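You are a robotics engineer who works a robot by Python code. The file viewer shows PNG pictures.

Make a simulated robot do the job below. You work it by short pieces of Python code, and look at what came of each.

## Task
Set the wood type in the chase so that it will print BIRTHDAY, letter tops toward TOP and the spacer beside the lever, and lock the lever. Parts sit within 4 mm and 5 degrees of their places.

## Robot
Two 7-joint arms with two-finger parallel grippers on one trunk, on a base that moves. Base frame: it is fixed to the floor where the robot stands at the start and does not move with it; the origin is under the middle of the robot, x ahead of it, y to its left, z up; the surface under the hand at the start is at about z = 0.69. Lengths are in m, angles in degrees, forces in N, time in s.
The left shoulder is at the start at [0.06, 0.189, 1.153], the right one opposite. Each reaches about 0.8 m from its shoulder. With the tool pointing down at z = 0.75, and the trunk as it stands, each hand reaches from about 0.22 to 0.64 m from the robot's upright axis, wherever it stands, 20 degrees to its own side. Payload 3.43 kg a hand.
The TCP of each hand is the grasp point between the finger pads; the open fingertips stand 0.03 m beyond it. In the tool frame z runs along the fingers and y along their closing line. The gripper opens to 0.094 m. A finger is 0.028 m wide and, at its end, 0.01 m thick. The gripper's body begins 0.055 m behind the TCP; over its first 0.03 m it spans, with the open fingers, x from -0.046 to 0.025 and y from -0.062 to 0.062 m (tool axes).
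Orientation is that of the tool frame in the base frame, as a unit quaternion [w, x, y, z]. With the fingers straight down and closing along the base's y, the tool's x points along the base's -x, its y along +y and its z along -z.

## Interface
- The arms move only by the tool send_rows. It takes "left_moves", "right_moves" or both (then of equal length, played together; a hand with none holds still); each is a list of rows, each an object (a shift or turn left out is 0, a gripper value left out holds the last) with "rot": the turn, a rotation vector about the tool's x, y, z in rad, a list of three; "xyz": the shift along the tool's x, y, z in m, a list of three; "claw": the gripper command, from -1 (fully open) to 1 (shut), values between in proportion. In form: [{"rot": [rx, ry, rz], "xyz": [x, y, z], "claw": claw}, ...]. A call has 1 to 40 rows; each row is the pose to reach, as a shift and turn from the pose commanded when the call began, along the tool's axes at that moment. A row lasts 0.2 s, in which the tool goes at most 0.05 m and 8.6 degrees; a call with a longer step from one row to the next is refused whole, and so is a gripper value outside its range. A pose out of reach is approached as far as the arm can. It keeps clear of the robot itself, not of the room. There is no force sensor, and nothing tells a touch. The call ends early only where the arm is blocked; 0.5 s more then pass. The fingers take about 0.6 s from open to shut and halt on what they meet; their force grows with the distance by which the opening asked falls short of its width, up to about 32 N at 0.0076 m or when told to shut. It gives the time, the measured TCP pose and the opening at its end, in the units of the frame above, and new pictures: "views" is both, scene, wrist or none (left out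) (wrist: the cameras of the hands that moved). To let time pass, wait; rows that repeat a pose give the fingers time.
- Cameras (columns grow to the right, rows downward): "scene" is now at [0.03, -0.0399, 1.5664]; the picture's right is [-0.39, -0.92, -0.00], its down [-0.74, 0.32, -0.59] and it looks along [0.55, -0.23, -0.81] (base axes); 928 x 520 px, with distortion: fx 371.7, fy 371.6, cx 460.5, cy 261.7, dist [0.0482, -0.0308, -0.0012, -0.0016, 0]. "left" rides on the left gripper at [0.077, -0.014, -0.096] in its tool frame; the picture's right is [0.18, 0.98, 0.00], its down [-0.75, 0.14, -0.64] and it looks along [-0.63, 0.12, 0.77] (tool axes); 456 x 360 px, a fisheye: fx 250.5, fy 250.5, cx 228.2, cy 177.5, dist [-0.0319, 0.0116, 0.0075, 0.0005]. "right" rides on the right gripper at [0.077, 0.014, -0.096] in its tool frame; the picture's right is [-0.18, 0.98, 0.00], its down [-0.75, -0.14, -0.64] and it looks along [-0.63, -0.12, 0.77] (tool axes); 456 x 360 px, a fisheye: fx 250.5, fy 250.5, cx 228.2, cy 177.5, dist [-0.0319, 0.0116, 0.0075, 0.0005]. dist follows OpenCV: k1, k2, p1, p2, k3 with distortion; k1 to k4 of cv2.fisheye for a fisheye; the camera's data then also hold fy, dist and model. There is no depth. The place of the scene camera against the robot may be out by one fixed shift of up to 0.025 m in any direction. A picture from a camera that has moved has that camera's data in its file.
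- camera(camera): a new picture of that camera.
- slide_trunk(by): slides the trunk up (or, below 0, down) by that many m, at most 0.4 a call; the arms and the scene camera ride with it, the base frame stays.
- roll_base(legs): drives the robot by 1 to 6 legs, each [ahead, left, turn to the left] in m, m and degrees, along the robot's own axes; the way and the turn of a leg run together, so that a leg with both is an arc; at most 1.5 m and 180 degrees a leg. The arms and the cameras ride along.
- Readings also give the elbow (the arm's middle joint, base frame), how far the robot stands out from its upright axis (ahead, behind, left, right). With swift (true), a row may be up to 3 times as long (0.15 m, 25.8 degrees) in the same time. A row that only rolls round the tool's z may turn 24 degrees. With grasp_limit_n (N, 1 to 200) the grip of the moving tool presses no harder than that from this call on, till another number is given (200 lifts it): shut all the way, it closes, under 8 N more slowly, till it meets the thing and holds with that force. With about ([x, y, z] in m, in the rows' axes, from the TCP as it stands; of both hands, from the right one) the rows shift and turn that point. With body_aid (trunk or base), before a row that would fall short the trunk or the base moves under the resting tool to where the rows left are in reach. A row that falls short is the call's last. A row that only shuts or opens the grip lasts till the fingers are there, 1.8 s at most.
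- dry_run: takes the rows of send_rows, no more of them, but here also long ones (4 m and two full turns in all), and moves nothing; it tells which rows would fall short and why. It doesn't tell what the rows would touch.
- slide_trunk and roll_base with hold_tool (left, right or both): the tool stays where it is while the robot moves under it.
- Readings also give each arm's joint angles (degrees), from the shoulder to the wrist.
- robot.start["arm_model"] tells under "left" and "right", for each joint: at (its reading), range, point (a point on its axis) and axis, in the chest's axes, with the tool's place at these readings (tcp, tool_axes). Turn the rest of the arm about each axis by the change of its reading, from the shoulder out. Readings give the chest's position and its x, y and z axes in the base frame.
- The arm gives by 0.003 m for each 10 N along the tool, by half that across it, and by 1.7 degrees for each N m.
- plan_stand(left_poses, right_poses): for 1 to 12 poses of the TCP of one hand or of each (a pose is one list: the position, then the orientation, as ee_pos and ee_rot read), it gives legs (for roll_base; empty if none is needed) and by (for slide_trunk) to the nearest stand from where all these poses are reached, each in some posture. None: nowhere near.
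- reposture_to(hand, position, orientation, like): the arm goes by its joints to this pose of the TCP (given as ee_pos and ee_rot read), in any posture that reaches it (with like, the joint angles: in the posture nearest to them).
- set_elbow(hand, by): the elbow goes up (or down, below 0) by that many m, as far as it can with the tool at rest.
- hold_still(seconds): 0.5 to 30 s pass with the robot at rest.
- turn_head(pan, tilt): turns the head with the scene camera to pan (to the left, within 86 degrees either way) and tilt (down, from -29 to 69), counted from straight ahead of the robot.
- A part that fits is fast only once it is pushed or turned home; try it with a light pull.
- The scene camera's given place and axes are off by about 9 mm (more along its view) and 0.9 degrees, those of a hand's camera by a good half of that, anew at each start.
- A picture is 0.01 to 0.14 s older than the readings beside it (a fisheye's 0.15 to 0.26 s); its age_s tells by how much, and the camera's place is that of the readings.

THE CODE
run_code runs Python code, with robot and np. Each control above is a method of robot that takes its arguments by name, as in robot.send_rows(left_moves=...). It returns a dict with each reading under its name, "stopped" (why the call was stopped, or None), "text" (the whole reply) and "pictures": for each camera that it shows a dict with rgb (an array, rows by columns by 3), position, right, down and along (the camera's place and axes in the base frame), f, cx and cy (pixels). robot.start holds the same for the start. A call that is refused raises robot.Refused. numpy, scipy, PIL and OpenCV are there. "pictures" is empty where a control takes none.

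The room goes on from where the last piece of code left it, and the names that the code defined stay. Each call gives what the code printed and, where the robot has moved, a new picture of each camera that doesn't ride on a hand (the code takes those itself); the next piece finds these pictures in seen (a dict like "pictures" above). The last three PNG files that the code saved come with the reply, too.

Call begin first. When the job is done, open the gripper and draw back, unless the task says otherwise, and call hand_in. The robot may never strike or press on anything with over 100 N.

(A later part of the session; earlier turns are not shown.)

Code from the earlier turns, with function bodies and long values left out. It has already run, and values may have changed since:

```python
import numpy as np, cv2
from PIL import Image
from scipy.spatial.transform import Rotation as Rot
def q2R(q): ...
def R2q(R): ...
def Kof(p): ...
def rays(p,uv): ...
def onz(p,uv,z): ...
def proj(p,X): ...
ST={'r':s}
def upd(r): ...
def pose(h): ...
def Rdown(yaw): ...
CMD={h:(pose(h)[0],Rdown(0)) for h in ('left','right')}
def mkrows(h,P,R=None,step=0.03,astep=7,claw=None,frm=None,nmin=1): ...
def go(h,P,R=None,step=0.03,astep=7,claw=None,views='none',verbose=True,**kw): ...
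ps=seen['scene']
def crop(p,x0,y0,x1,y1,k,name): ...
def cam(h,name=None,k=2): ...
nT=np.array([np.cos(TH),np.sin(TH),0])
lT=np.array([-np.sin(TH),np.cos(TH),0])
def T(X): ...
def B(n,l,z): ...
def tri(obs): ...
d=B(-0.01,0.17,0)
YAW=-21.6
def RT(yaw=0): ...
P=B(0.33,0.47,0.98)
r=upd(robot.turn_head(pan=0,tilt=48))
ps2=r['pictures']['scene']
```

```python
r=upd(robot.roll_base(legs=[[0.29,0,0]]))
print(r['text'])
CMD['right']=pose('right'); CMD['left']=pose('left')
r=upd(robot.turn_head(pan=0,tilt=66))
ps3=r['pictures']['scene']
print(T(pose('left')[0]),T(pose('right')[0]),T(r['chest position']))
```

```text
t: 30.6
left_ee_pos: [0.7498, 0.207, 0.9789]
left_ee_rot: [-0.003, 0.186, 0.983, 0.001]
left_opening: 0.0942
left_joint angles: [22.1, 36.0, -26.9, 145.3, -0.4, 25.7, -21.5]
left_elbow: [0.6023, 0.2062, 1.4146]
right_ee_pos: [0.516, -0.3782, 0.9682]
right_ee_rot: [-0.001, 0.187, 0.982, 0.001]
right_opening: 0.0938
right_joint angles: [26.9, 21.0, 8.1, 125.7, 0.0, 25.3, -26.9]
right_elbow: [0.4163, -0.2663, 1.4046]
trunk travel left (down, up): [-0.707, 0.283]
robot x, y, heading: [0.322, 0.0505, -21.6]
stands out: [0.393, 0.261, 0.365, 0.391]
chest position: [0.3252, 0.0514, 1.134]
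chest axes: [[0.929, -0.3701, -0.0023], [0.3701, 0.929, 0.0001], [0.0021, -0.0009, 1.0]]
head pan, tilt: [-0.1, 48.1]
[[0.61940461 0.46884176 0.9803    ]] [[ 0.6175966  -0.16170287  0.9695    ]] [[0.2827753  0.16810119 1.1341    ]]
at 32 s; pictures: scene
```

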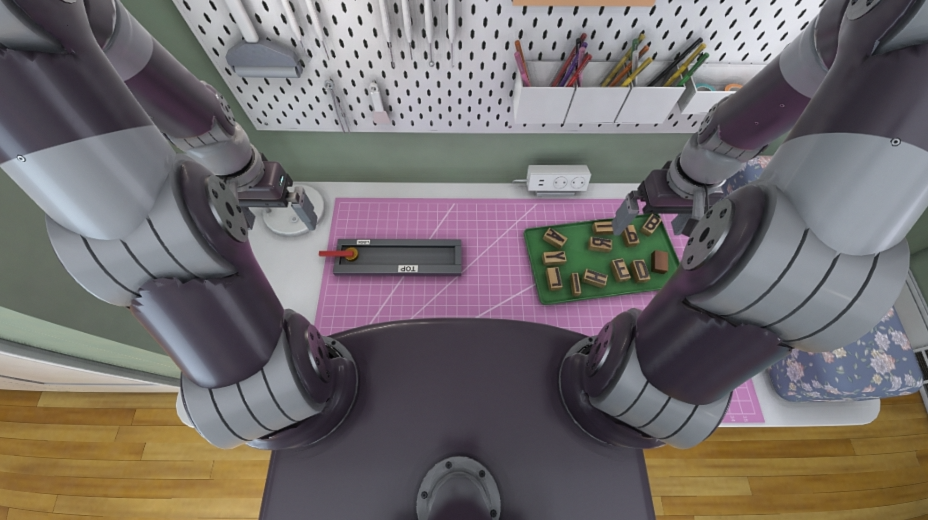

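```python
r=upd(robot.slide_trunk(by=-0.06))
CMD['left']=(pose('left')[0],RT(0)); CMD['right']=(pose('right')[0],RT(0))
def go(h,P,R=None,step=0.03,astep=7,claw=None,views='none',verbose=True,**kw):
    rows,P,R=mkrows(h,P,R,step,astep,claw)
    assert len(rows)<=40,len(rows)
    a={h+'_moves':rows}; a.update(kw)
    if views!='none': a['views']=views
    r=upd(robot.send_rows(**a))
    p,Rm=pose(h)
    e=p-P; ea=np.degrees(Rot.from_matrix(Rm@R.T).as_rotvec())
    CMD[h]=(P,R)
    if verbose: print(h,'at T',T(p)[0].round(4),'err mm',(T(e)[0]*1000).round(1),'deg',T(ea)[0].round(2),'open',r.get(h+'_opening'))
    if r['stopped'] or np.linalg.norm(e)>0.008 or np.linalg.norm(ea)>3:
        print('STOPPED/SHORT',r['stopped']); print(r['text']); CMD[h]=(p,Rm)
        raise RuntimeError('move fell short')
    return r
r=go('left',B(0.68,0.42,0.81),RT(0))
print(r['left_joint angles'],T(r['left_elbow']))
pL1=cam('left','a.png',3)
```

```text
left at T [0.6791 0.4199 0.8097] err mm [-0.9 -0.1 -0.3] deg [0.07 0.25 0.17] open 0.0942
[10.7, 56.3, -20.7, 132.1, -1.1, 12.4, -9.4] [[0.58641165 0.4016799  1.2744    ]]
at 35 s; pictures: scene, a.png
```

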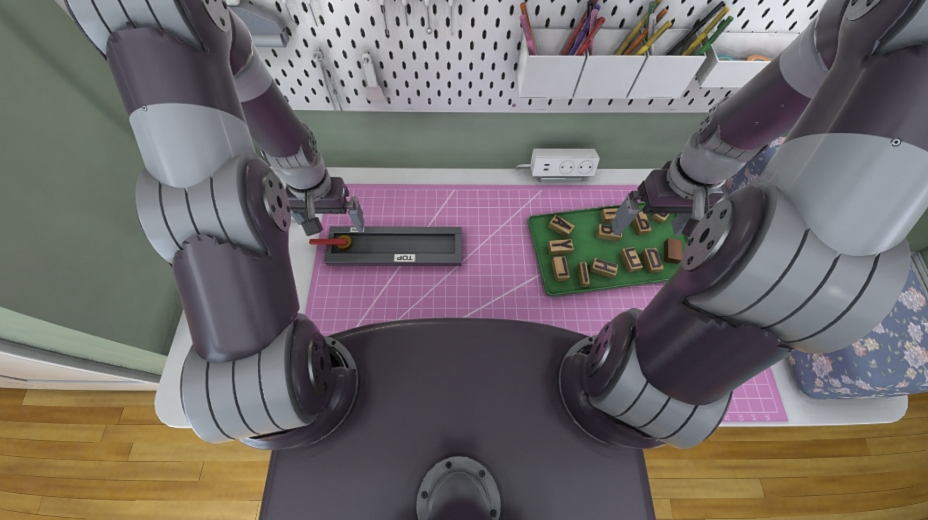

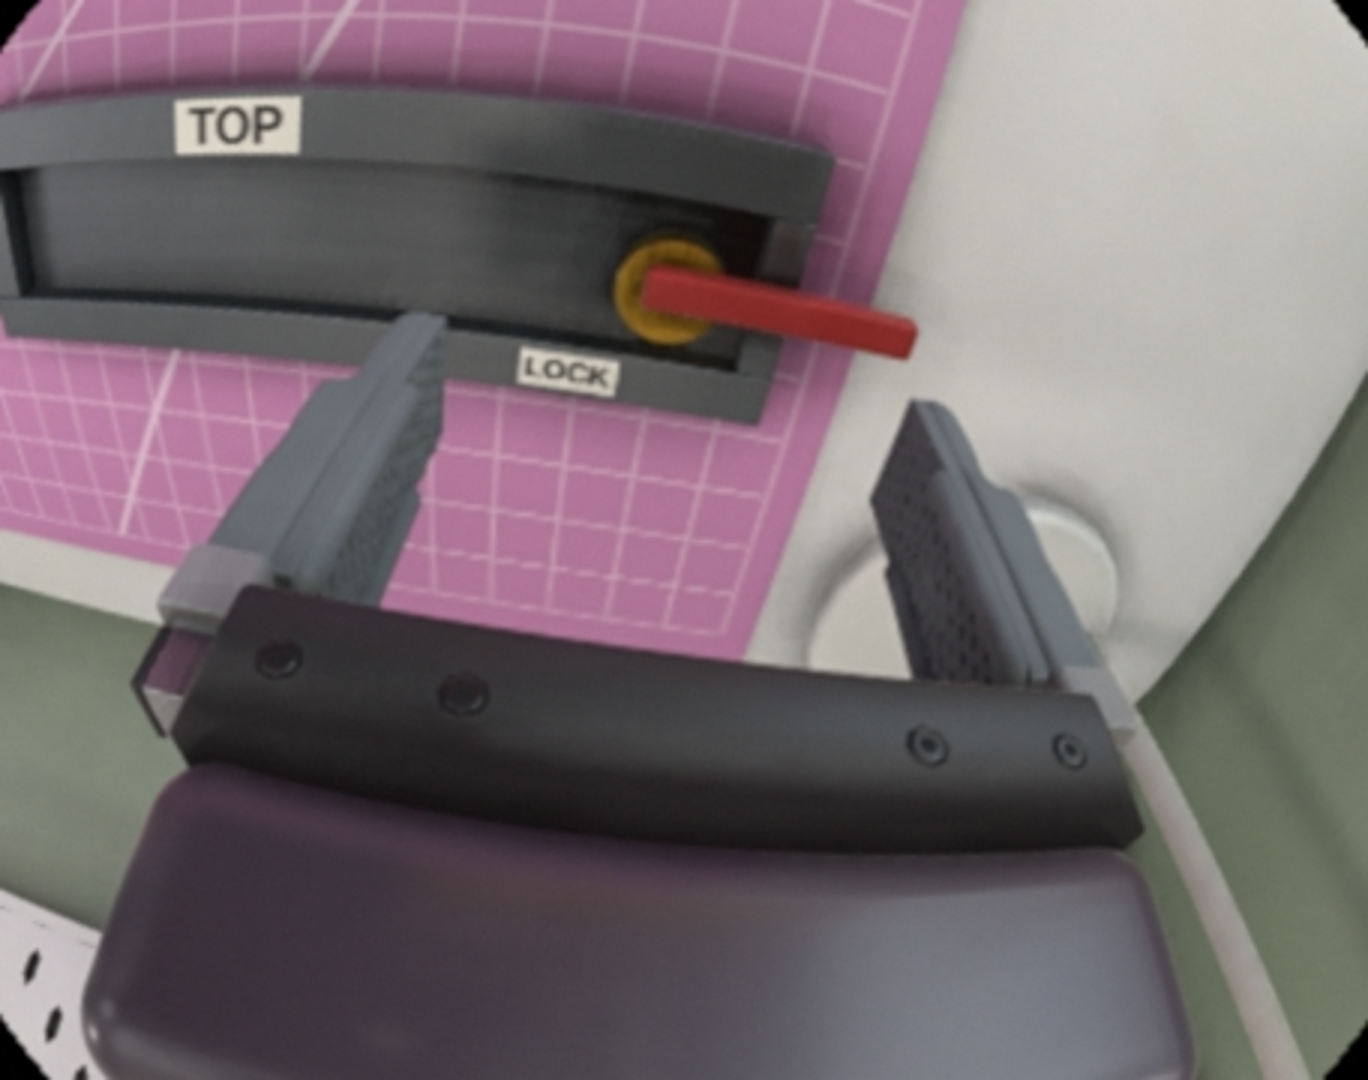

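```python
VIEWS={'left':[],'right':[]}
def snap(h,tag=None):
    r=upd(robot.hold_still(seconds=0.5))
    p=cam(h); p=dict(p); p['tcp'],p['R']=pose(h); p['tag']=tag; p['h']=h; p['open']=ST['r'][h+'_opening']
    VIEWS[h].append(p); return p
def tiltR(yaw,pitch=0,roll=0):
    return RT(yaw)@Rot.from_euler('y',pitch,degrees=True).as_matrix()@Rot.from_euler('x',roll,degrees=True).as_matrix()
snap('left')
for (n,l,z,yaw,pit) in [(0.70,0.47,0.80,0,0),(0.70,0.44,0.80,-45,0),(0.68,0.42,0.80,-90,0),(0.68,0.34,0.83,-90,0),(0.72,0.32,0.85,-20,0),(0.70,0.38,0.81,40,0),(0.68,0.46,0.80,85,0),(0.66,0.36,0.80,85,0),(0.76,0.40,0.82,10,0)]:
    go('left',B(n,l,z),tiltR(yaw,pit)); snap('left')
def sheet(ps_,name,cols=3,k=1.0,rows=(0,230)):
    ims=[cv2.resize(p['rgb'][rows[0]:rows[1]],None,fx=k,fy=k,interpolation=cv2.INTER_CUBIC) for p in ps_]
    while len(ims)%cols: ims.append(ims[0]*0)
    Image.fromarray(np.vstack([np.hstack(ims[i:i+cols]) for i in range(0,len(ims),cols)])).save(name)
sheet(VIEWS['left'],'a.png',3,1.2)
for p in VIEWS['left']:
    Rc=np.stack([p['right'],p['down'],p['along']],1)
    print((p['R'].T@(p['position']-p['tcp'])).round(4),(p['R'].T@Rc).round(4).ravel())
```

```text
left at T [0.6997 0.4713 0.7995] err mm [-0.3  1.3 -0.5] deg [-0.06  0.34  0.17] open 0.0942
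left at T [0.6988 0.4399 0.7996] err mm [-1.2 -0.1 -0.4] deg [0.12 0.56 0.01] open 0.0942
left at T [0.679  0.4195 0.8007] err mm [-1.  -0.5  0.7] deg [ 0.16  0.03 -0.  ] open 0.0942
left at T [0.6795 0.3406 0.8295] err mm [-0.5  0.6 -0.5] deg [ 0.41 -0.    0.25] open 0.0942
left at T [0.7195 0.32   0.849 ] err mm [-0.5 -0.  -1. ] deg [-0.    0.34  0.38] open 0.0942
left at T [0.6991 0.3805 0.8093] err mm [-0.9  0.5 -0.7] deg [0.04 0.16 0.24] open 0.0942
left at T [0.6789 0.4599 0.8003] err mm [-1.1 -0.1  0.3] deg [0.14 0.18 0.36] open 0.0942
left at T [0.658  0.3599 0.7992] err mm [-2.  -0.1 -0.8] deg [0.39 0.14 0.2 ] open 0.0942
left at T [0.7595 0.4005 0.8182] err mm [-0.5  0.5 -1.8] deg [0.02 0.36 0.12] open 0.0942
[ 0.0754 -0.0138 -0.0944] [ 0.1823 -0.7532 -0.632   0.9833  0.1389  0.1182 -0.0013 -0.6431  0.7658]
[ 0.0775 -0.0152 -0.0951] [ 0.1813 -0.7535 -0.6319  0.9834  0.137   0.119  -0.0031 -0.643   0.7658]
[ 0.0766 -0.0148 -0.0966] [ 0.1816 -0.7538 -0.6315  0.9833  0.1407  0.1148  0.0023 -0.642   0.7668]
[ 0.0767 -0.0139 -0.0944] [ 0.1827 -0.7529 -0.6323  0.9831  0.1405  0.1167  0.001  -0.643   0.766 ]
[ 0.0741 -0.0141 -0.0951] [ 1.825e-01 -7.530e-01 -6.323e-01  9.832e-01  1.399e-01  1.172e-01
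  2.000e-04 -6.431e-01  7.659e-01]
[ 0.0756 -0.0146 -0.0951] [ 1.855e-01 -7.530e-01 -6.313e-01  9.826e-01  1.427e-01  1.185e-01
  8.000e-04 -6.423e-01  7.663e-01]
[ 0.0759 -0.0155 -0.0947] [ 1.832e-01 -7.525e-01 -6.326e-01  9.831e-01  1.400e-01  1.182e-01
 -4.000e-04 -6.435e-01  7.654e-01]
[ 0.0764 -0.015  -0.0953] [ 1.842e-01 -7.528e-01 -6.319e-01  9.829e-01  1.405e-01  1.190e-01
 -8.000e-04 -6.430e-01  7.659e-01]
[ 0.0769 -0.0163 -0.0958] [ 0.1834 -0.7554 -0.6291  0.9831  0.1402  0.1184 -0.0012 -0.6401  0.7683]
[ 0.0763 -0.0166 -0.0957] [ 1.831e-01 -7.540e-01 -6.308e-01  9.831e-01  1.402e-01  1.178e-01
 -4.000e-04 -6.417e-01  7.669e-01]
at 55 s; pictures: scene, a.png
```

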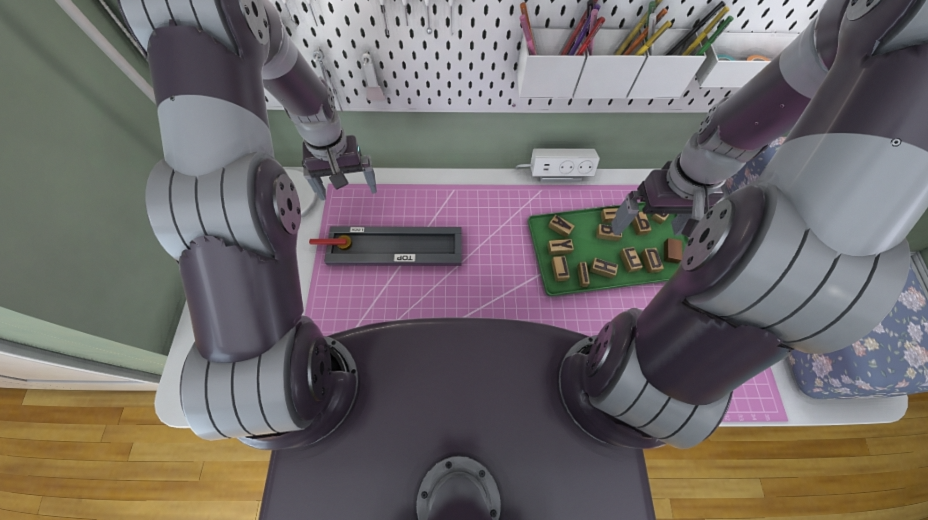

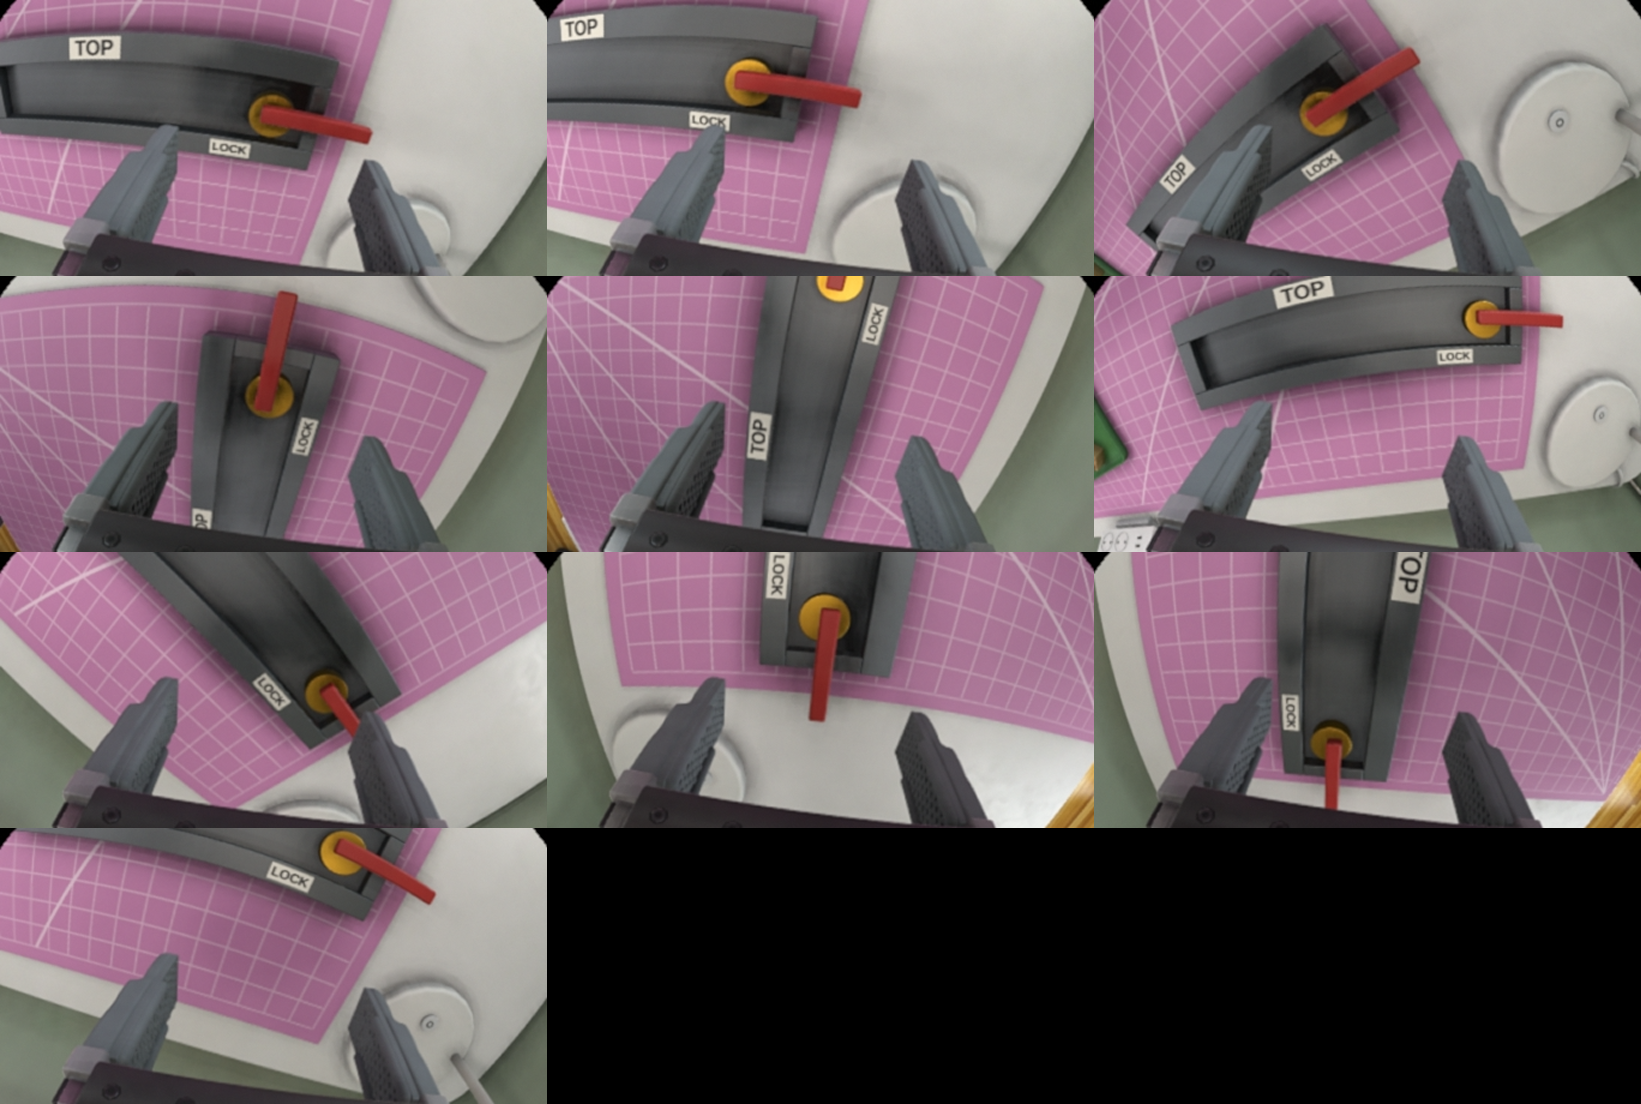

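```python
go('left',B(0.66,0.45,0.88),RT(0))
go('left',B(0.42,0.62,0.90),RT(50))
print(ST['r']['left_joint angles'],T(ST['r']['left_elbow']),ST['r']['stands out'])
for P,R in [(B(0.68,0.40,0.73),RT(90)),(B(0.68,0.40,0.73),RT(-90)),(B(0.68,0.20,0.73),RT(90)),(B(0.76,-0.31,0.73),RT(-40)),(B(0.76,-0.31,0.80),RT(-40))]:
    rows,_,_=mkrows('right',P,R,step=0.045,astep=8)
    print(robot.dry_run(right_moves=rows)['text'])
```

```text
left at T [0.6593 0.4497 0.8799] err mm [-0.7 -0.3 -0.1] deg [0.18 0.27 0.04] open 0.0942
left at T [0.4188 0.6207 0.9007] err mm [-1.2  0.7  0.7] deg [-0.09 -0.07  0.09] open 0.0942
[73.8, 23.3, -1.5, 139.3, 0.2, 18.8, -23.8] [[0.38180312 0.50501503 1.354     ]] [0.391, 0.262, 0.504, 0.391]
every row is in reach
every row is in reach
every row is in reach
every row is in reach
every row is in reach
at 59 s; pictures: scene
```

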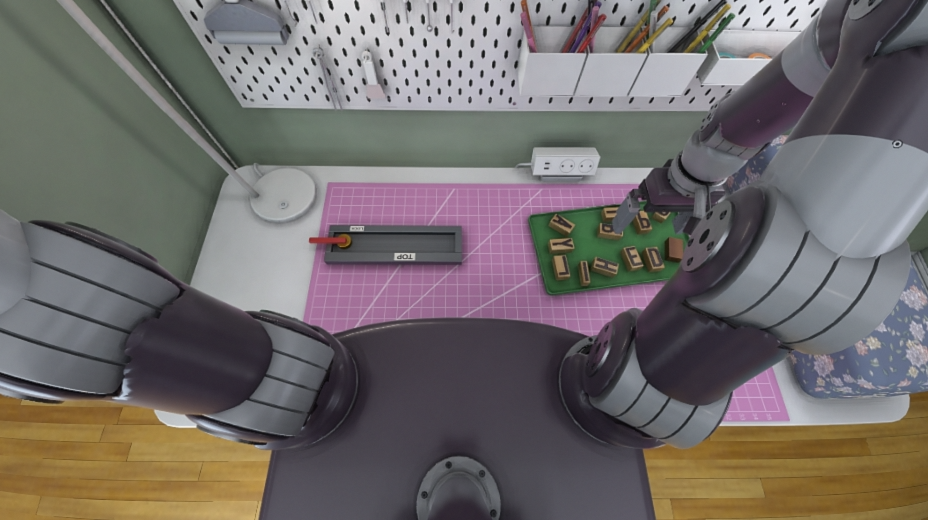

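```python
def snap(h,tag=None):
    r0=ST['r']; a=pose(h)
    r=upd(robot.hold_still(seconds=0.5))
    p=cam(h); p=dict(p); p['tcp'],p['R']=pose(h); p['tag']=tag; p['h']=h; p['open']=ST['r'][h+'_opening']; p['cmd']=CMD[h]; p['tcp0'],p['R0']=a
    p['q']=ST['r'][h+'_joint angles']
    VIEWS[h].append(p); return p
for (n,l,z,yaw,pit) in [(0.66,-0.25,0.83,0,0),(0.74,-0.25,0.81,0,0),(0.72,-0.17,0.82,0,0),(0.64,-0.15,0.80,0,0),(0.63,-0.07,0.80,0,0),(0.72,-0.06,0.81,0,0),(0.68,-0.10,0.83,-80,0),(0.68,-0.24,0.83,-80,0),(0.68,-0.20,0.83,80,0),(0.66,-0.06,0.82,80,0)]:
    go('right',B(n,l,z),tiltR(yaw,pit)); p=snap('right'); print(p['q'])
sheet(VIEWS['right'],'a.png',3,1.2)
```

```text
right at T [ 0.6595 -0.2492  0.8296] err mm [-0.5  0.8 -0.4] deg [0.11 0.02 0.04] open 0.0938
[35.3, 41.1, 9.0, 105.2, 0.0, 24.8, -35.3]
right at T [ 0.7401 -0.2484  0.8089] err mm [ 0.1  1.6 -1.1] deg [-0.02  0.11  0.04] open 0.0938
[29.5, 53.4, 4.9, 87.8, 0.0, 34.0, -29.5]
right at T [ 0.719  -0.1671  0.8188] err mm [-1.   2.9 -1.2] deg [-0.27  0.18 -0.19] open 0.0938
[21.2, 43.7, 9.6, 100.6, 0.0, 26.1, -21.2]
right at T [ 0.6405 -0.1489  0.7995] err mm [ 0.5  1.1 -0.5] deg [ 0.02 -0.11 -0.08] open 0.0938
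[22.9, 36.3, 17.6, 115.5, 0.1, 10.6, -23.1]
right at T [ 0.6308 -0.0692  0.798 ] err mm [ 0.8  0.8 -2. ] deg [-0.02  0.11 -0.3 ] open 0.0938
[9.1, 32.9, 20.7, 120.9, 0.4, 5.5, -9.5]
right at T [ 0.7208 -0.0591  0.8087] err mm [ 0.8  0.9 -1.3] deg [-0.04  0.23 -0.08] open 0.0938
[5.7, 41.2, 13.6, 104.3, 0.1, 20.9, -5.9]
right at T [ 0.6831 -0.0992  0.8288] err mm [ 3.1  0.8 -1.2] deg [ 0.11  0.2  -0.01] open 0.0938
[12.9, 33.5, 16.4, 111.4, 0.2, 19.0, 66.9]
right at T [ 0.6817 -0.2368  0.8284] err mm [ 1.7  3.2 -1.6] deg [ 0.11  0.2  -0.01] open 0.0938
[32.4, 40.3, 12.9, 99.5, 0.0, 27.4, 47.6]
right at T [ 0.6817 -0.1984  0.8285] err mm [ 1.7  1.6 -1.5] deg [0.22 0.27 0.17] open 0.0938
[27.4, 37.0, 15.7, 103.1, 0.3, 24.6, -107.8]
right at T [ 0.6615 -0.0585  0.8194] err mm [ 1.5  1.5 -0.6] deg [ 0.22  0.27 -0.09] open 0.0938
[6.8, 31.6, 19.2, 115.9, 1.1, 13.6, -87.9]
at 84 s; pictures: scene, a.png
```

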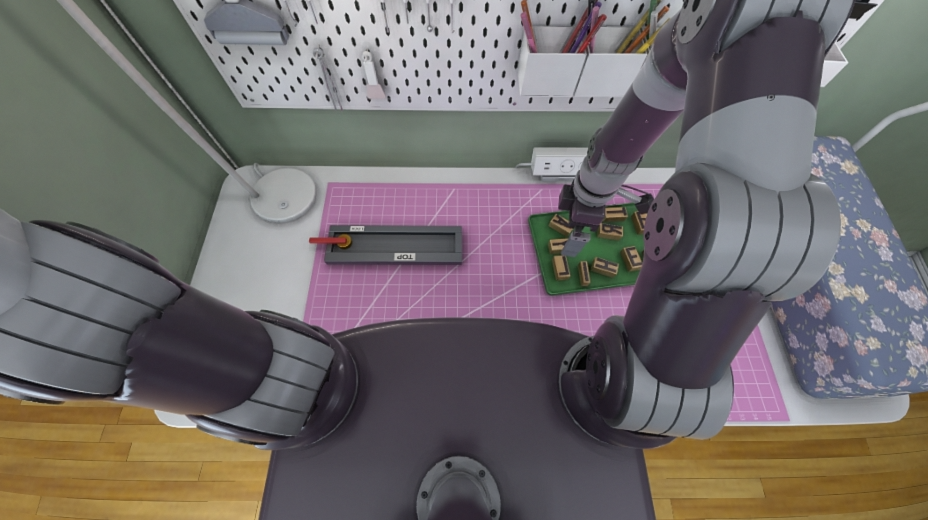

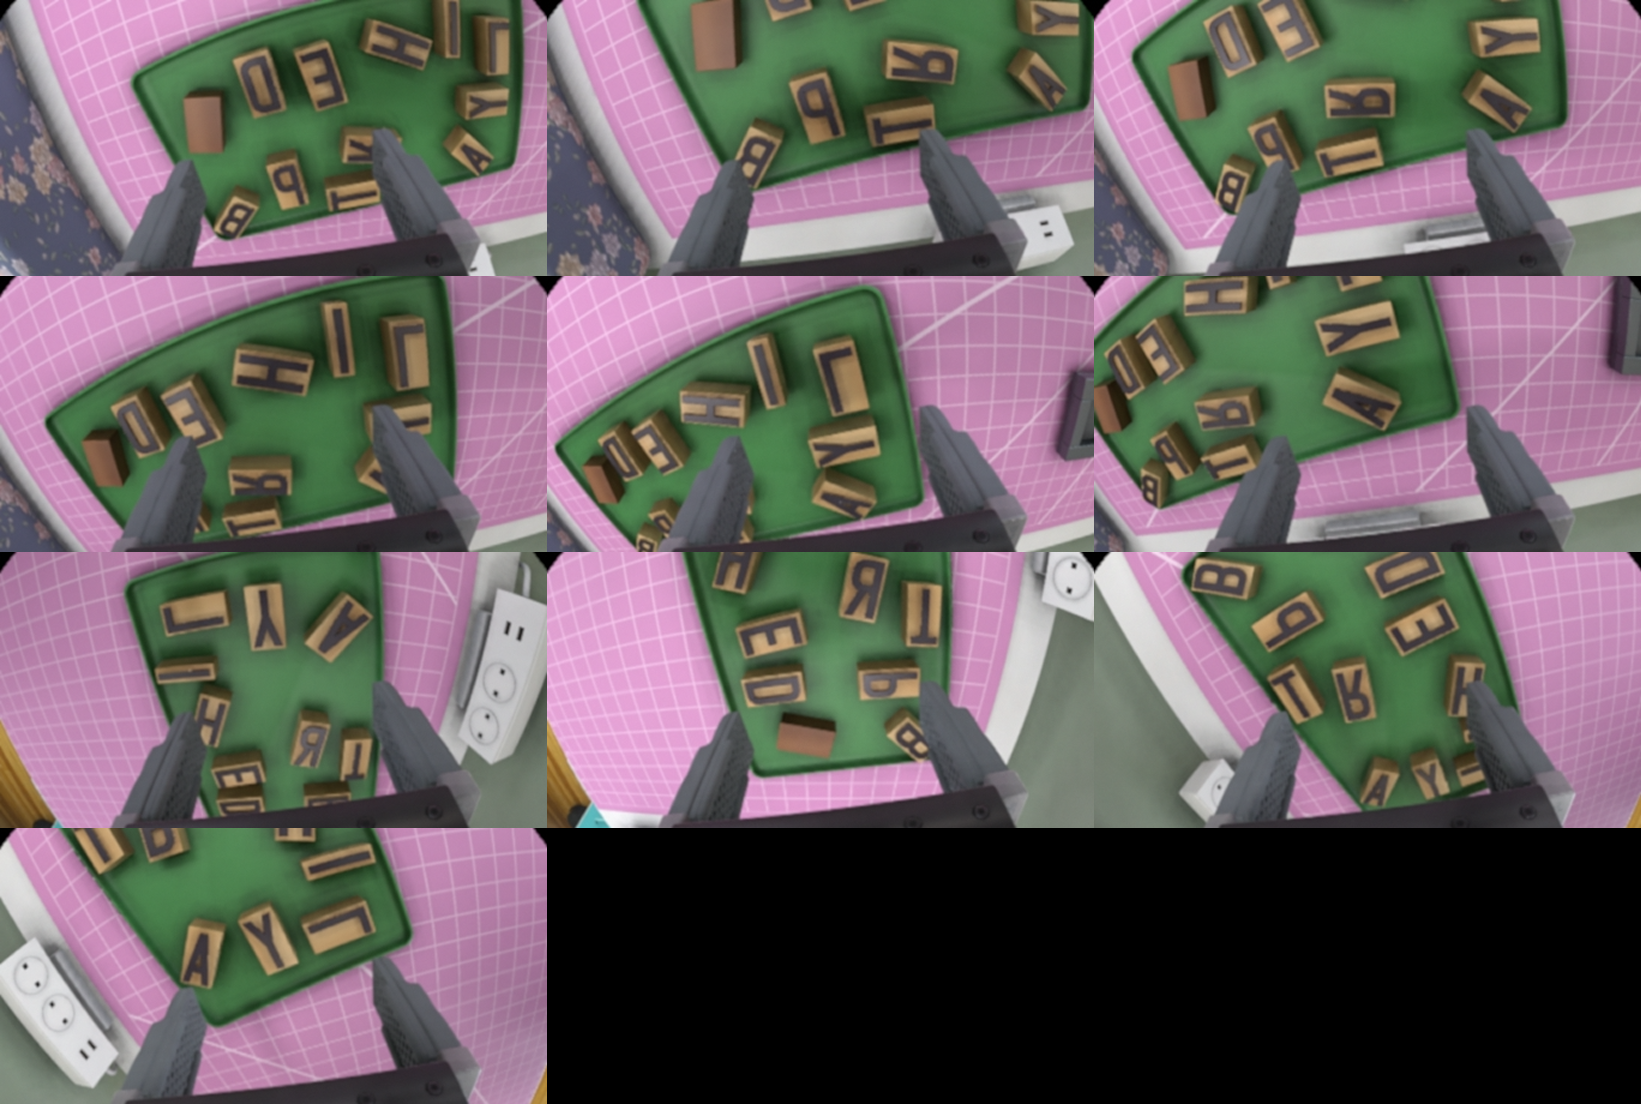

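```python
for (n,l,z,yaw,pit) in [(0.68,0.09,0.80,85,0),(0.68,0.09,0.80,0,0),(0.68,0.09,0.80,0,25),(0.68,0.09,0.80,0,-10),(0.68,0.09,0.80,-90,0),(0.68,0.14,0.79,-90,0),(0.68,0.20,0.79,-90,0),(0.69,0.22,0.79,0,0),(0.69,0.33,0.80,0,0),(0.68,0.40,0.80,90,0),(0.68,0.32,0.78,90,0),(0.68,0.24,0.78,90,0),(0.68,0.24,0.80,90,25),(0.68,0.17,0.77,90,0)]:
    go('right',B(n,l,z),tiltR(yaw,pit)); p=snap('right'); print(p['q'])
sheet(VIEWS['right'][10:],'a.png',3,1.2)
```

```text
right at T [0.6816 0.0923 0.7996] err mm [ 1.6  2.3 -0.4] deg [ 0.02  0.41 -0.31] open 0.0938
[-18.0, 38.7, 17.6, 107.3, 1.2, 16.6, -68.0]
right at T [0.6819 0.0919 0.7995] err mm [ 1.9  1.9 -0.5] deg [ 0.07  0.25 -0.19] open 0.0938
[-18.1, 38.6, 17.9, 107.2, 0.4, 16.5, 17.6]
right at T [0.6813 0.0921 0.7994] err mm [ 1.3  2.1 -0.6] deg [0.15 0.19 0.07] open 0.0938
[-14.6, 53.2, 9.9, 88.8, 7.9, 52.6, 8.2]
right at T [0.681  0.0908 0.7999] err mm [ 1.   0.8 -0.1] deg [-0.01  0.31 -0.14] open 0.0938
[-20.0, 28.9, 31.8, 106.7, -44.1, 4.5, 63.7]
right at T [0.6811 0.0913 0.7995] err mm [ 1.1  1.3 -0.5] deg [-0.06  0.32 -0.57] open 0.0938
[-18.1, 33.7, 26.6, 101.9, 0.1, 17.8, 108.1]
right at T [0.6807 0.1415 0.7888] err mm [ 0.7  1.5 -1.2] deg [-0.19  0.13 -0.26] open 0.0938
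[-25.4, 37.7, 25.6, 97.2, 0.2, 19.6, 115.3]
right at T [0.6812 0.2006 0.7899] err mm [ 1.2  0.6 -0.1] deg [-0.19  0.13 -0.26] open 0.0938
[-33.1, 41.4, 23.1, 91.4, 0.2, 24.2, 123.0]
right at T [0.6924 0.2215 0.7886] err mm [ 2.4  1.5 -1.4] deg [-0.13  0.09 -0.19] open 0.0938
[-34.3, 44.0, 22.0, 86.5, 0.7, 27.4, 33.7]
right at T [0.6923 0.3315 0.7983] err mm [ 2.3  1.5 -1.7] deg [ 0.09  0.13 -0.19] open 0.0938
[-44.9, 55.6, 13.8, 69.2, 0.5, 41.2, 44.6]
right at T [0.682  0.4026 0.7985] err mm [ 2.   2.6 -1.5] deg [ 0.03  0.25 -0.  ] open 0.0938
[-51.0, 66.6, 7.5, 54.1, 0.3, 51.8, -39.1]
right at T [0.6823 0.3212 0.7784] err mm [ 2.3  1.2 -1.6] deg [ 0.22  0.13 -0.16] open 0.0938
[-45.0, 54.9, 17.2, 70.7, 0.3, 37.2, -45.2]
right at T [0.6822 0.2404 0.7805] err mm [2.2 0.4 0.5] deg [ 0.13  0.19 -0.16] open 0.0938
[-37.4, 45.3, 23.7, 83.2, 0.4, 27.9, -52.9]
right at T [0.6817 0.241  0.7981] err mm [ 1.7  1.  -1.9] deg [ 1.6   0.2  -0.35] open 0.0938
[-45.1, 58.5, 9.2, 76.0, -19.8, 55.2, -30.7]
right at T [0.682  0.1715 0.7657] err mm [ 2.   1.5 -4.3] deg [ 1.66  0.4  -0.42] open 0.0938
[-28.6, 45.7, 19.6, 96.6, 5.3, 17.6, -66.1]
at 117 s; pictures: scene, a.png
```

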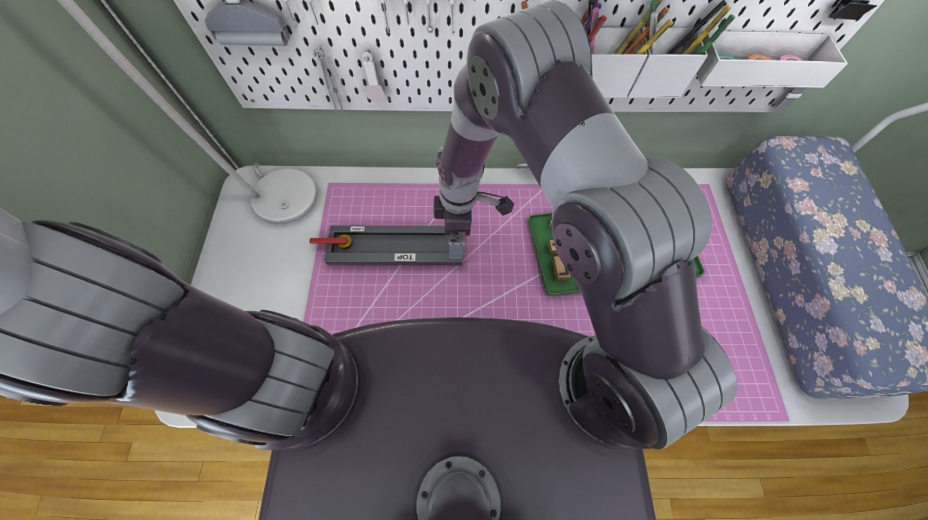

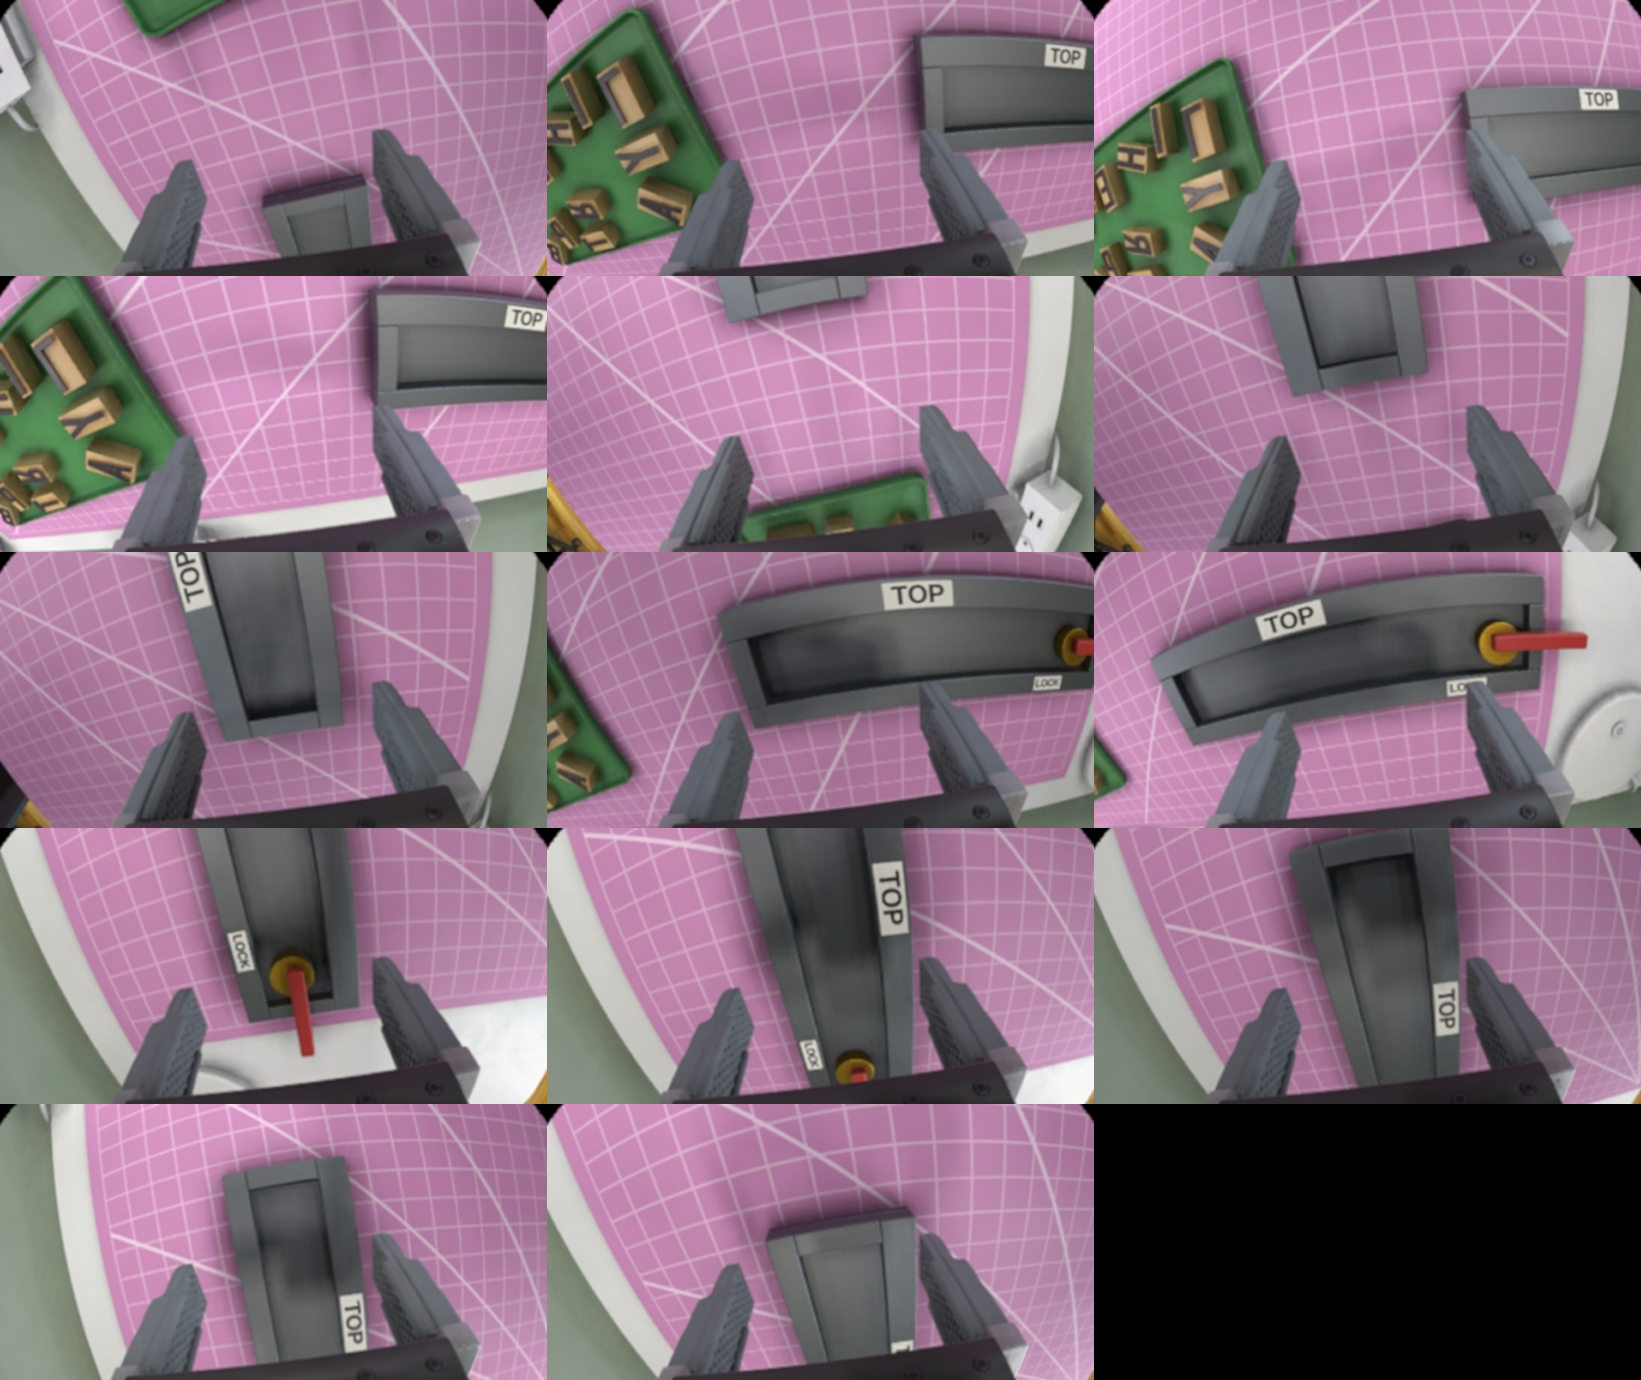

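```python
def rect(p,z,n0,n1,l0,l1,res=0.0005):
    # image as the robot sees the desk: right = -l, down = -n
    ls=np.arange(l1,l0,-res); ns=np.arange(n1,n0,-res)
    L,N=np.meshgrid(ls,ns)
    X=N[...,None]*nT+L[...,None]*lT+np.array([0,0,z])
    uv=proj(p,X.reshape(-1,3)).reshape(L.shape+(2,)).astype(np.float32)
    return cv2.remap(p['rgb'],uv[...,0],uv[...,1],cv2.INTER_CUBIC),ns,ls,uv
V=VIEWS['right']
ims=[rect(V[i],0.692,0.5,0.88,-0.05,0.40,0.001)[0] for i in (10,11,12,14,17,23)]
Image.fromarray(np.vstack([np.hstack(ims[:3]),np.hstack(ims[3:])])).save('a.png')
ims=[rect(p,0.692,0.28,0.92,-0.55,0.6,0.001)[0] for p in (ps,ps2)]
Image.fromarray(np.vstack(ims)).save('b.png')
```

```text
at 117 s; pictures: a.png, b.png
```

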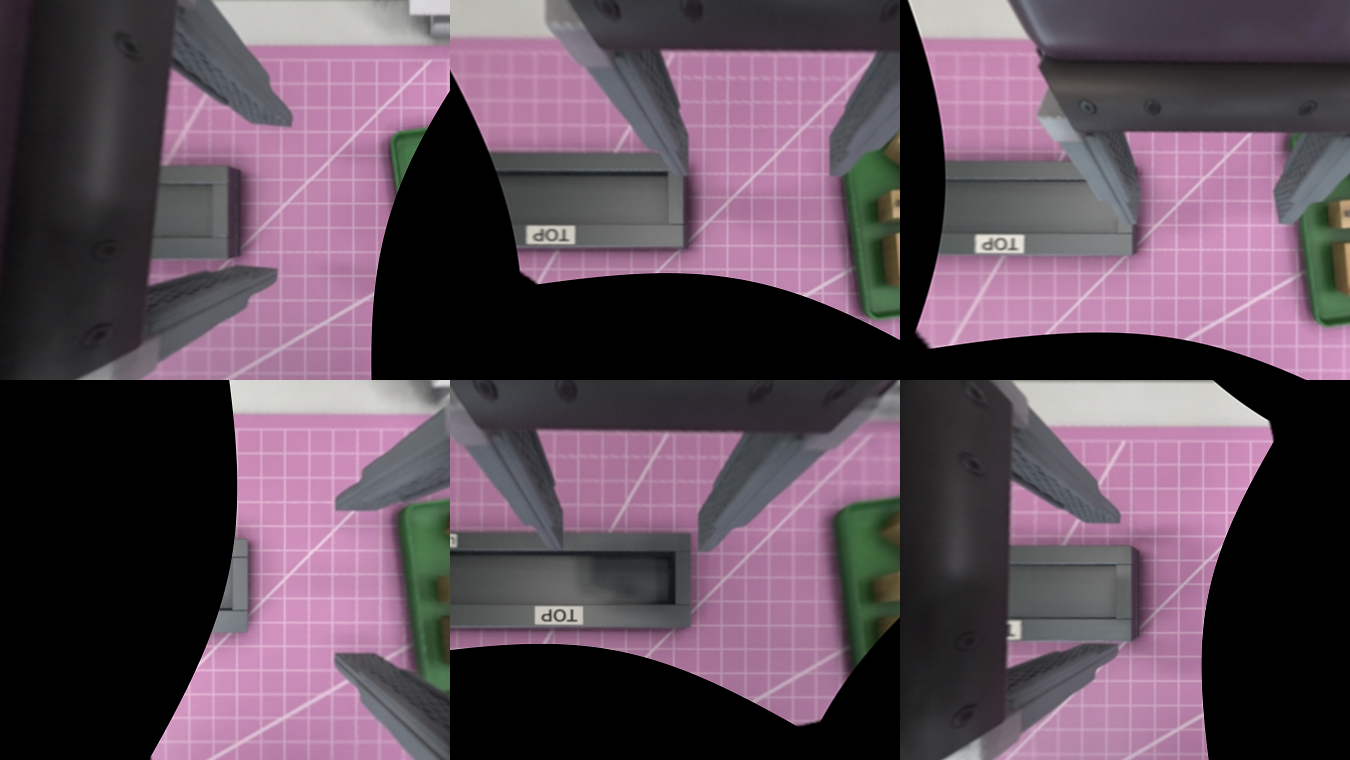

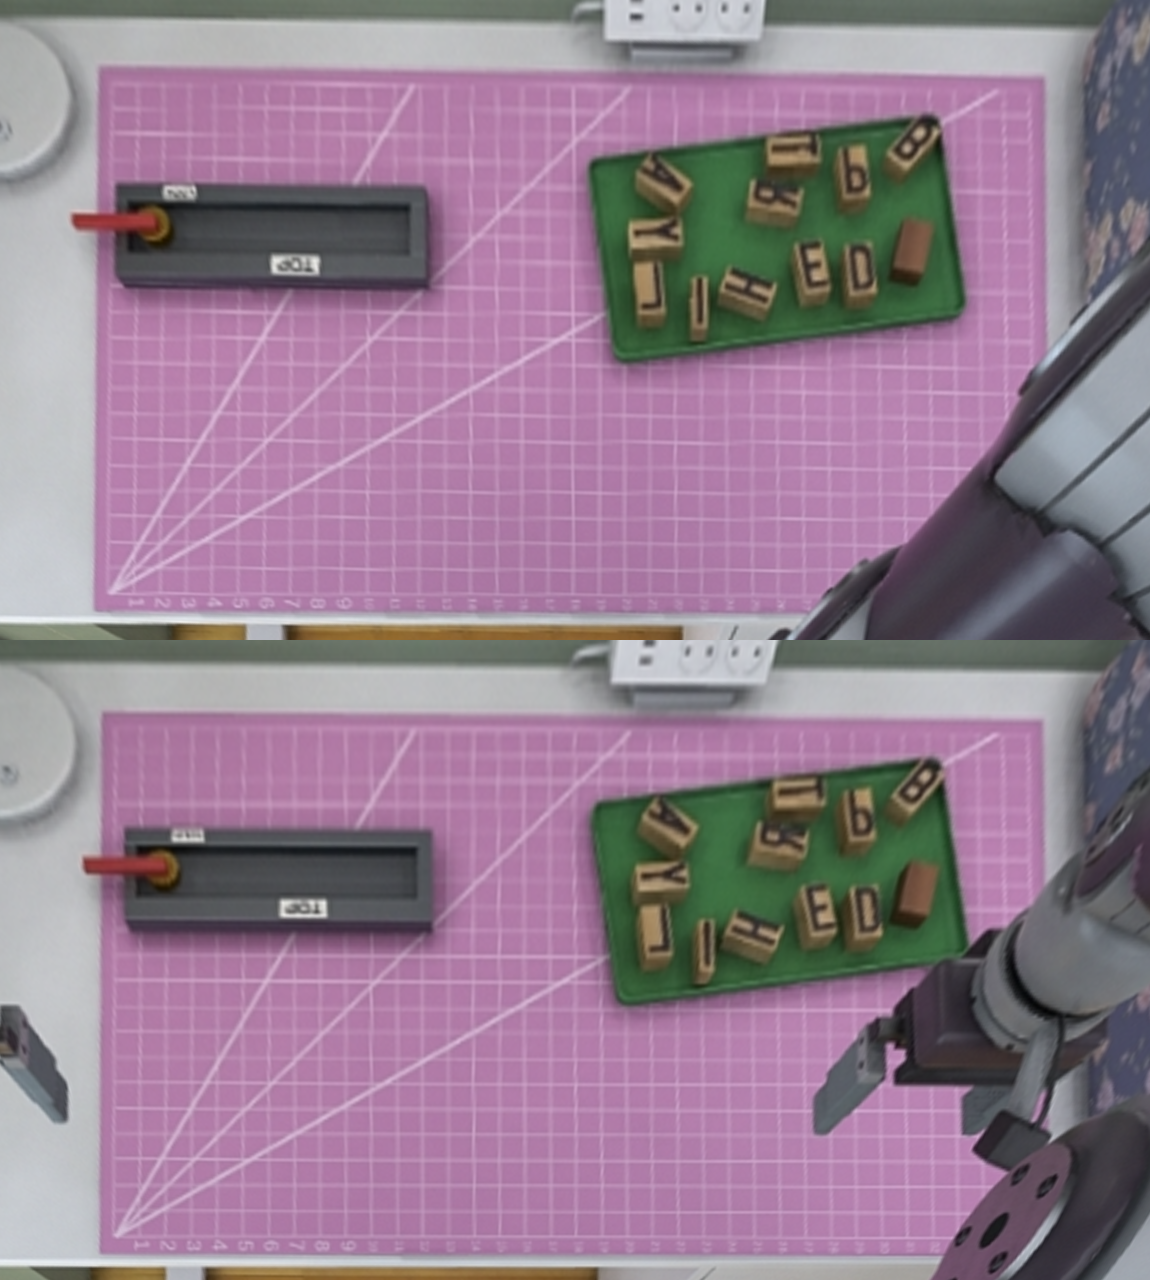

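```python
from scipy import ndimage as ndi
from scipy.optimize import least_squares
def crossings(p,z,res=0.0005,half=0.17):
    c=T(onz(p,[(228,90)],z))[0]
    im,ns,ls,uv=rect(p,z,c[0]-half,c[0]+half,c[1]-half,c[1]+half,res)
    f=im.astype(np.float32)
    pink=(f[...,0]>f[...,1]+12)&(f[...,2]>f[...,1]+5)&(f[...,0]>125)&(uv[...,0]>3)&(uv[...,0]<452)&(uv[...,1]>2)&(uv[...,1]<215)
    pink=ndi.binary_closing(pink,iterations=3)
    ok=ndi.minimum_filter(pink.astype(np.uint8),size=29)>0
    g=f[...,1]
    hl=-ndi.gaussian_filter(g,(2.2,0),order=(2,0)); hl=ndi.uniform_filter1d(hl,35,axis=1)
    vl=-ndi.gaussian_filter(g,(0,2.2),order=(0,2)); vl=ndi.uniform_filter1d(vl,35,axis=0)
    sc=np.sqrt(np.maximum(hl,0)*np.maximum(vl,0))
    # resolution: source px per mm in the worst direction
    gy=np.stack([np.gradient(uv[...,0],axis=0),np.gradient(uv[...,1],axis=0)],-1); gx=np.stack([np.gradient(uv[...,0],axis=1),np.gradient(uv[...,1],axis=1)],-1)
    rs=np.minimum(np.linalg.norm(gy,axis=-1),np.linalg.norm(gx,axis=-1))/(res*1000)
    mx=(sc==ndi.maximum_filter(sc,size=31))&ok&(sc>0.25)&(rs>0.55)
    out=[]
    for i,j in zip(*np.nonzero(mx)):
        if not(3<i<sc.shape[0]-4 and 3<j<sc.shape[1]-4): continue
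        i2=i-2+np.argmax(hl[i-2:i+3,j]); j2=j-2+np.argmax(vl[i,j-2:j+3])
        a,b,c_=hl[i2-1:i2+2,j2]; di=0.5*(a-c_)/(a-2*b+c_)
        a,b,c_=vl[i2,j2-1:j2+2]; dj=0.5*(a-c_)/(a-2*b+c_)
        if abs(di)>1 or abs(dj)>1: continue
        out.append((ns[0]-(i2+di)*res,ls[0]-(j2+dj)*res))
    out=np.array(out).reshape(-1,2)
    X=out[:,:1]*nT+out[:,1:]*lT+np.array([0,0,z])
    return out,(proj(p,X) if len(X) else np.zeros((0,2)))
for h in VIEWS:
    for p in VIEWS[h]:
        p['nl'],p['uv']=crossings(p,0.692)
    print([len(p['uv']) for p in VIEWS[h]])
def marked(p,uv,k=2,col=(255,255,0)):
    im=cv2.resize(p['rgb'],None,fx=k,fy=k,interpolation=cv2.INTER_CUBIC)
    for u in uv: cv2.circle(im,tuple(np.round((u+0.5)*k-0.5).astype(int).tolist()),2,col,-1)
    return im
ims=[marked(V[i],V[i]['uv'])[:460] for i in (4,10,14,18)]
Image.fromarray(np.vstack([np.hstack(ims[:2]),np.hstack(ims[2:])])).save('a.png')
for i,p in enumerate(V):
    nl=p['nl']
    if len(nl)<5: continue
    ph=np.exp(2j*np.pi*(nl-np.array([0.325,0.485]))/0.0254).mean(0)
    print(i,(np.angle(ph)/2/np.pi*25.4).round(1),np.abs(ph).round(2))
```

```text
[52, 31, 67, 75, 102, 78, 87, 63, 77, 71]
[44, 51, 27, 21, 53, 67, 43, 61, 54, 100, 152, 106, 135, 113, 159, 141, 129, 77, 56, 73, 89, 78, 111, 115]
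0 [2.3 2.4] [0.34 0.39]
1 [-0.1  4.4] [0.33 0.31]
2 [-3.2 -5.6] [0.61 0.3 ]
3 [5.7 1.9] [0.78 0.34]
4 [  3.8 -12.1] [0.5  0.08]
5 [ 1.4 -7.9] [0.39 0.35]
6 [  4.7 -10.4] [0.16 0.55]
7 [11.6 -8.2] [0.11 0.26]
8 [-7.7 -6.6] [0.06 0.29]
9 [ -6.3 -11.8] [0.08 0.33]
10 [-5.5 -8.3] [0.23 0.4 ]
11 [-1.1 -4.9] [0.29 0.39]
12 [ 2.1 -4.5] [0.36 0.31]
13 [ 1.2 -6.1] [0.3  0.36]
14 [ 7.7 12.2] [0.15 0.4 ]
15 [  6.9 -10.6] [0.26 0.26]
16 [10.8 12.6] [0.12 0.3 ]
17 [ 1.7 -3.4] [0.31 0.19]
18 [ 0.9 -5. ] [0.36 0.37]
19 [ -6.8 -11.2] [0.14 0.43]
20 [-10.9 -12. ] [0.15 0.27]
21 [ 12.2 -11.1] [0.1  0.42]
22 [ -8.  -10.6] [0.2  0.37]
23 [-7.7 -9.6] [0.13 0.4 ]
at 117 s; pictures: a.png
```

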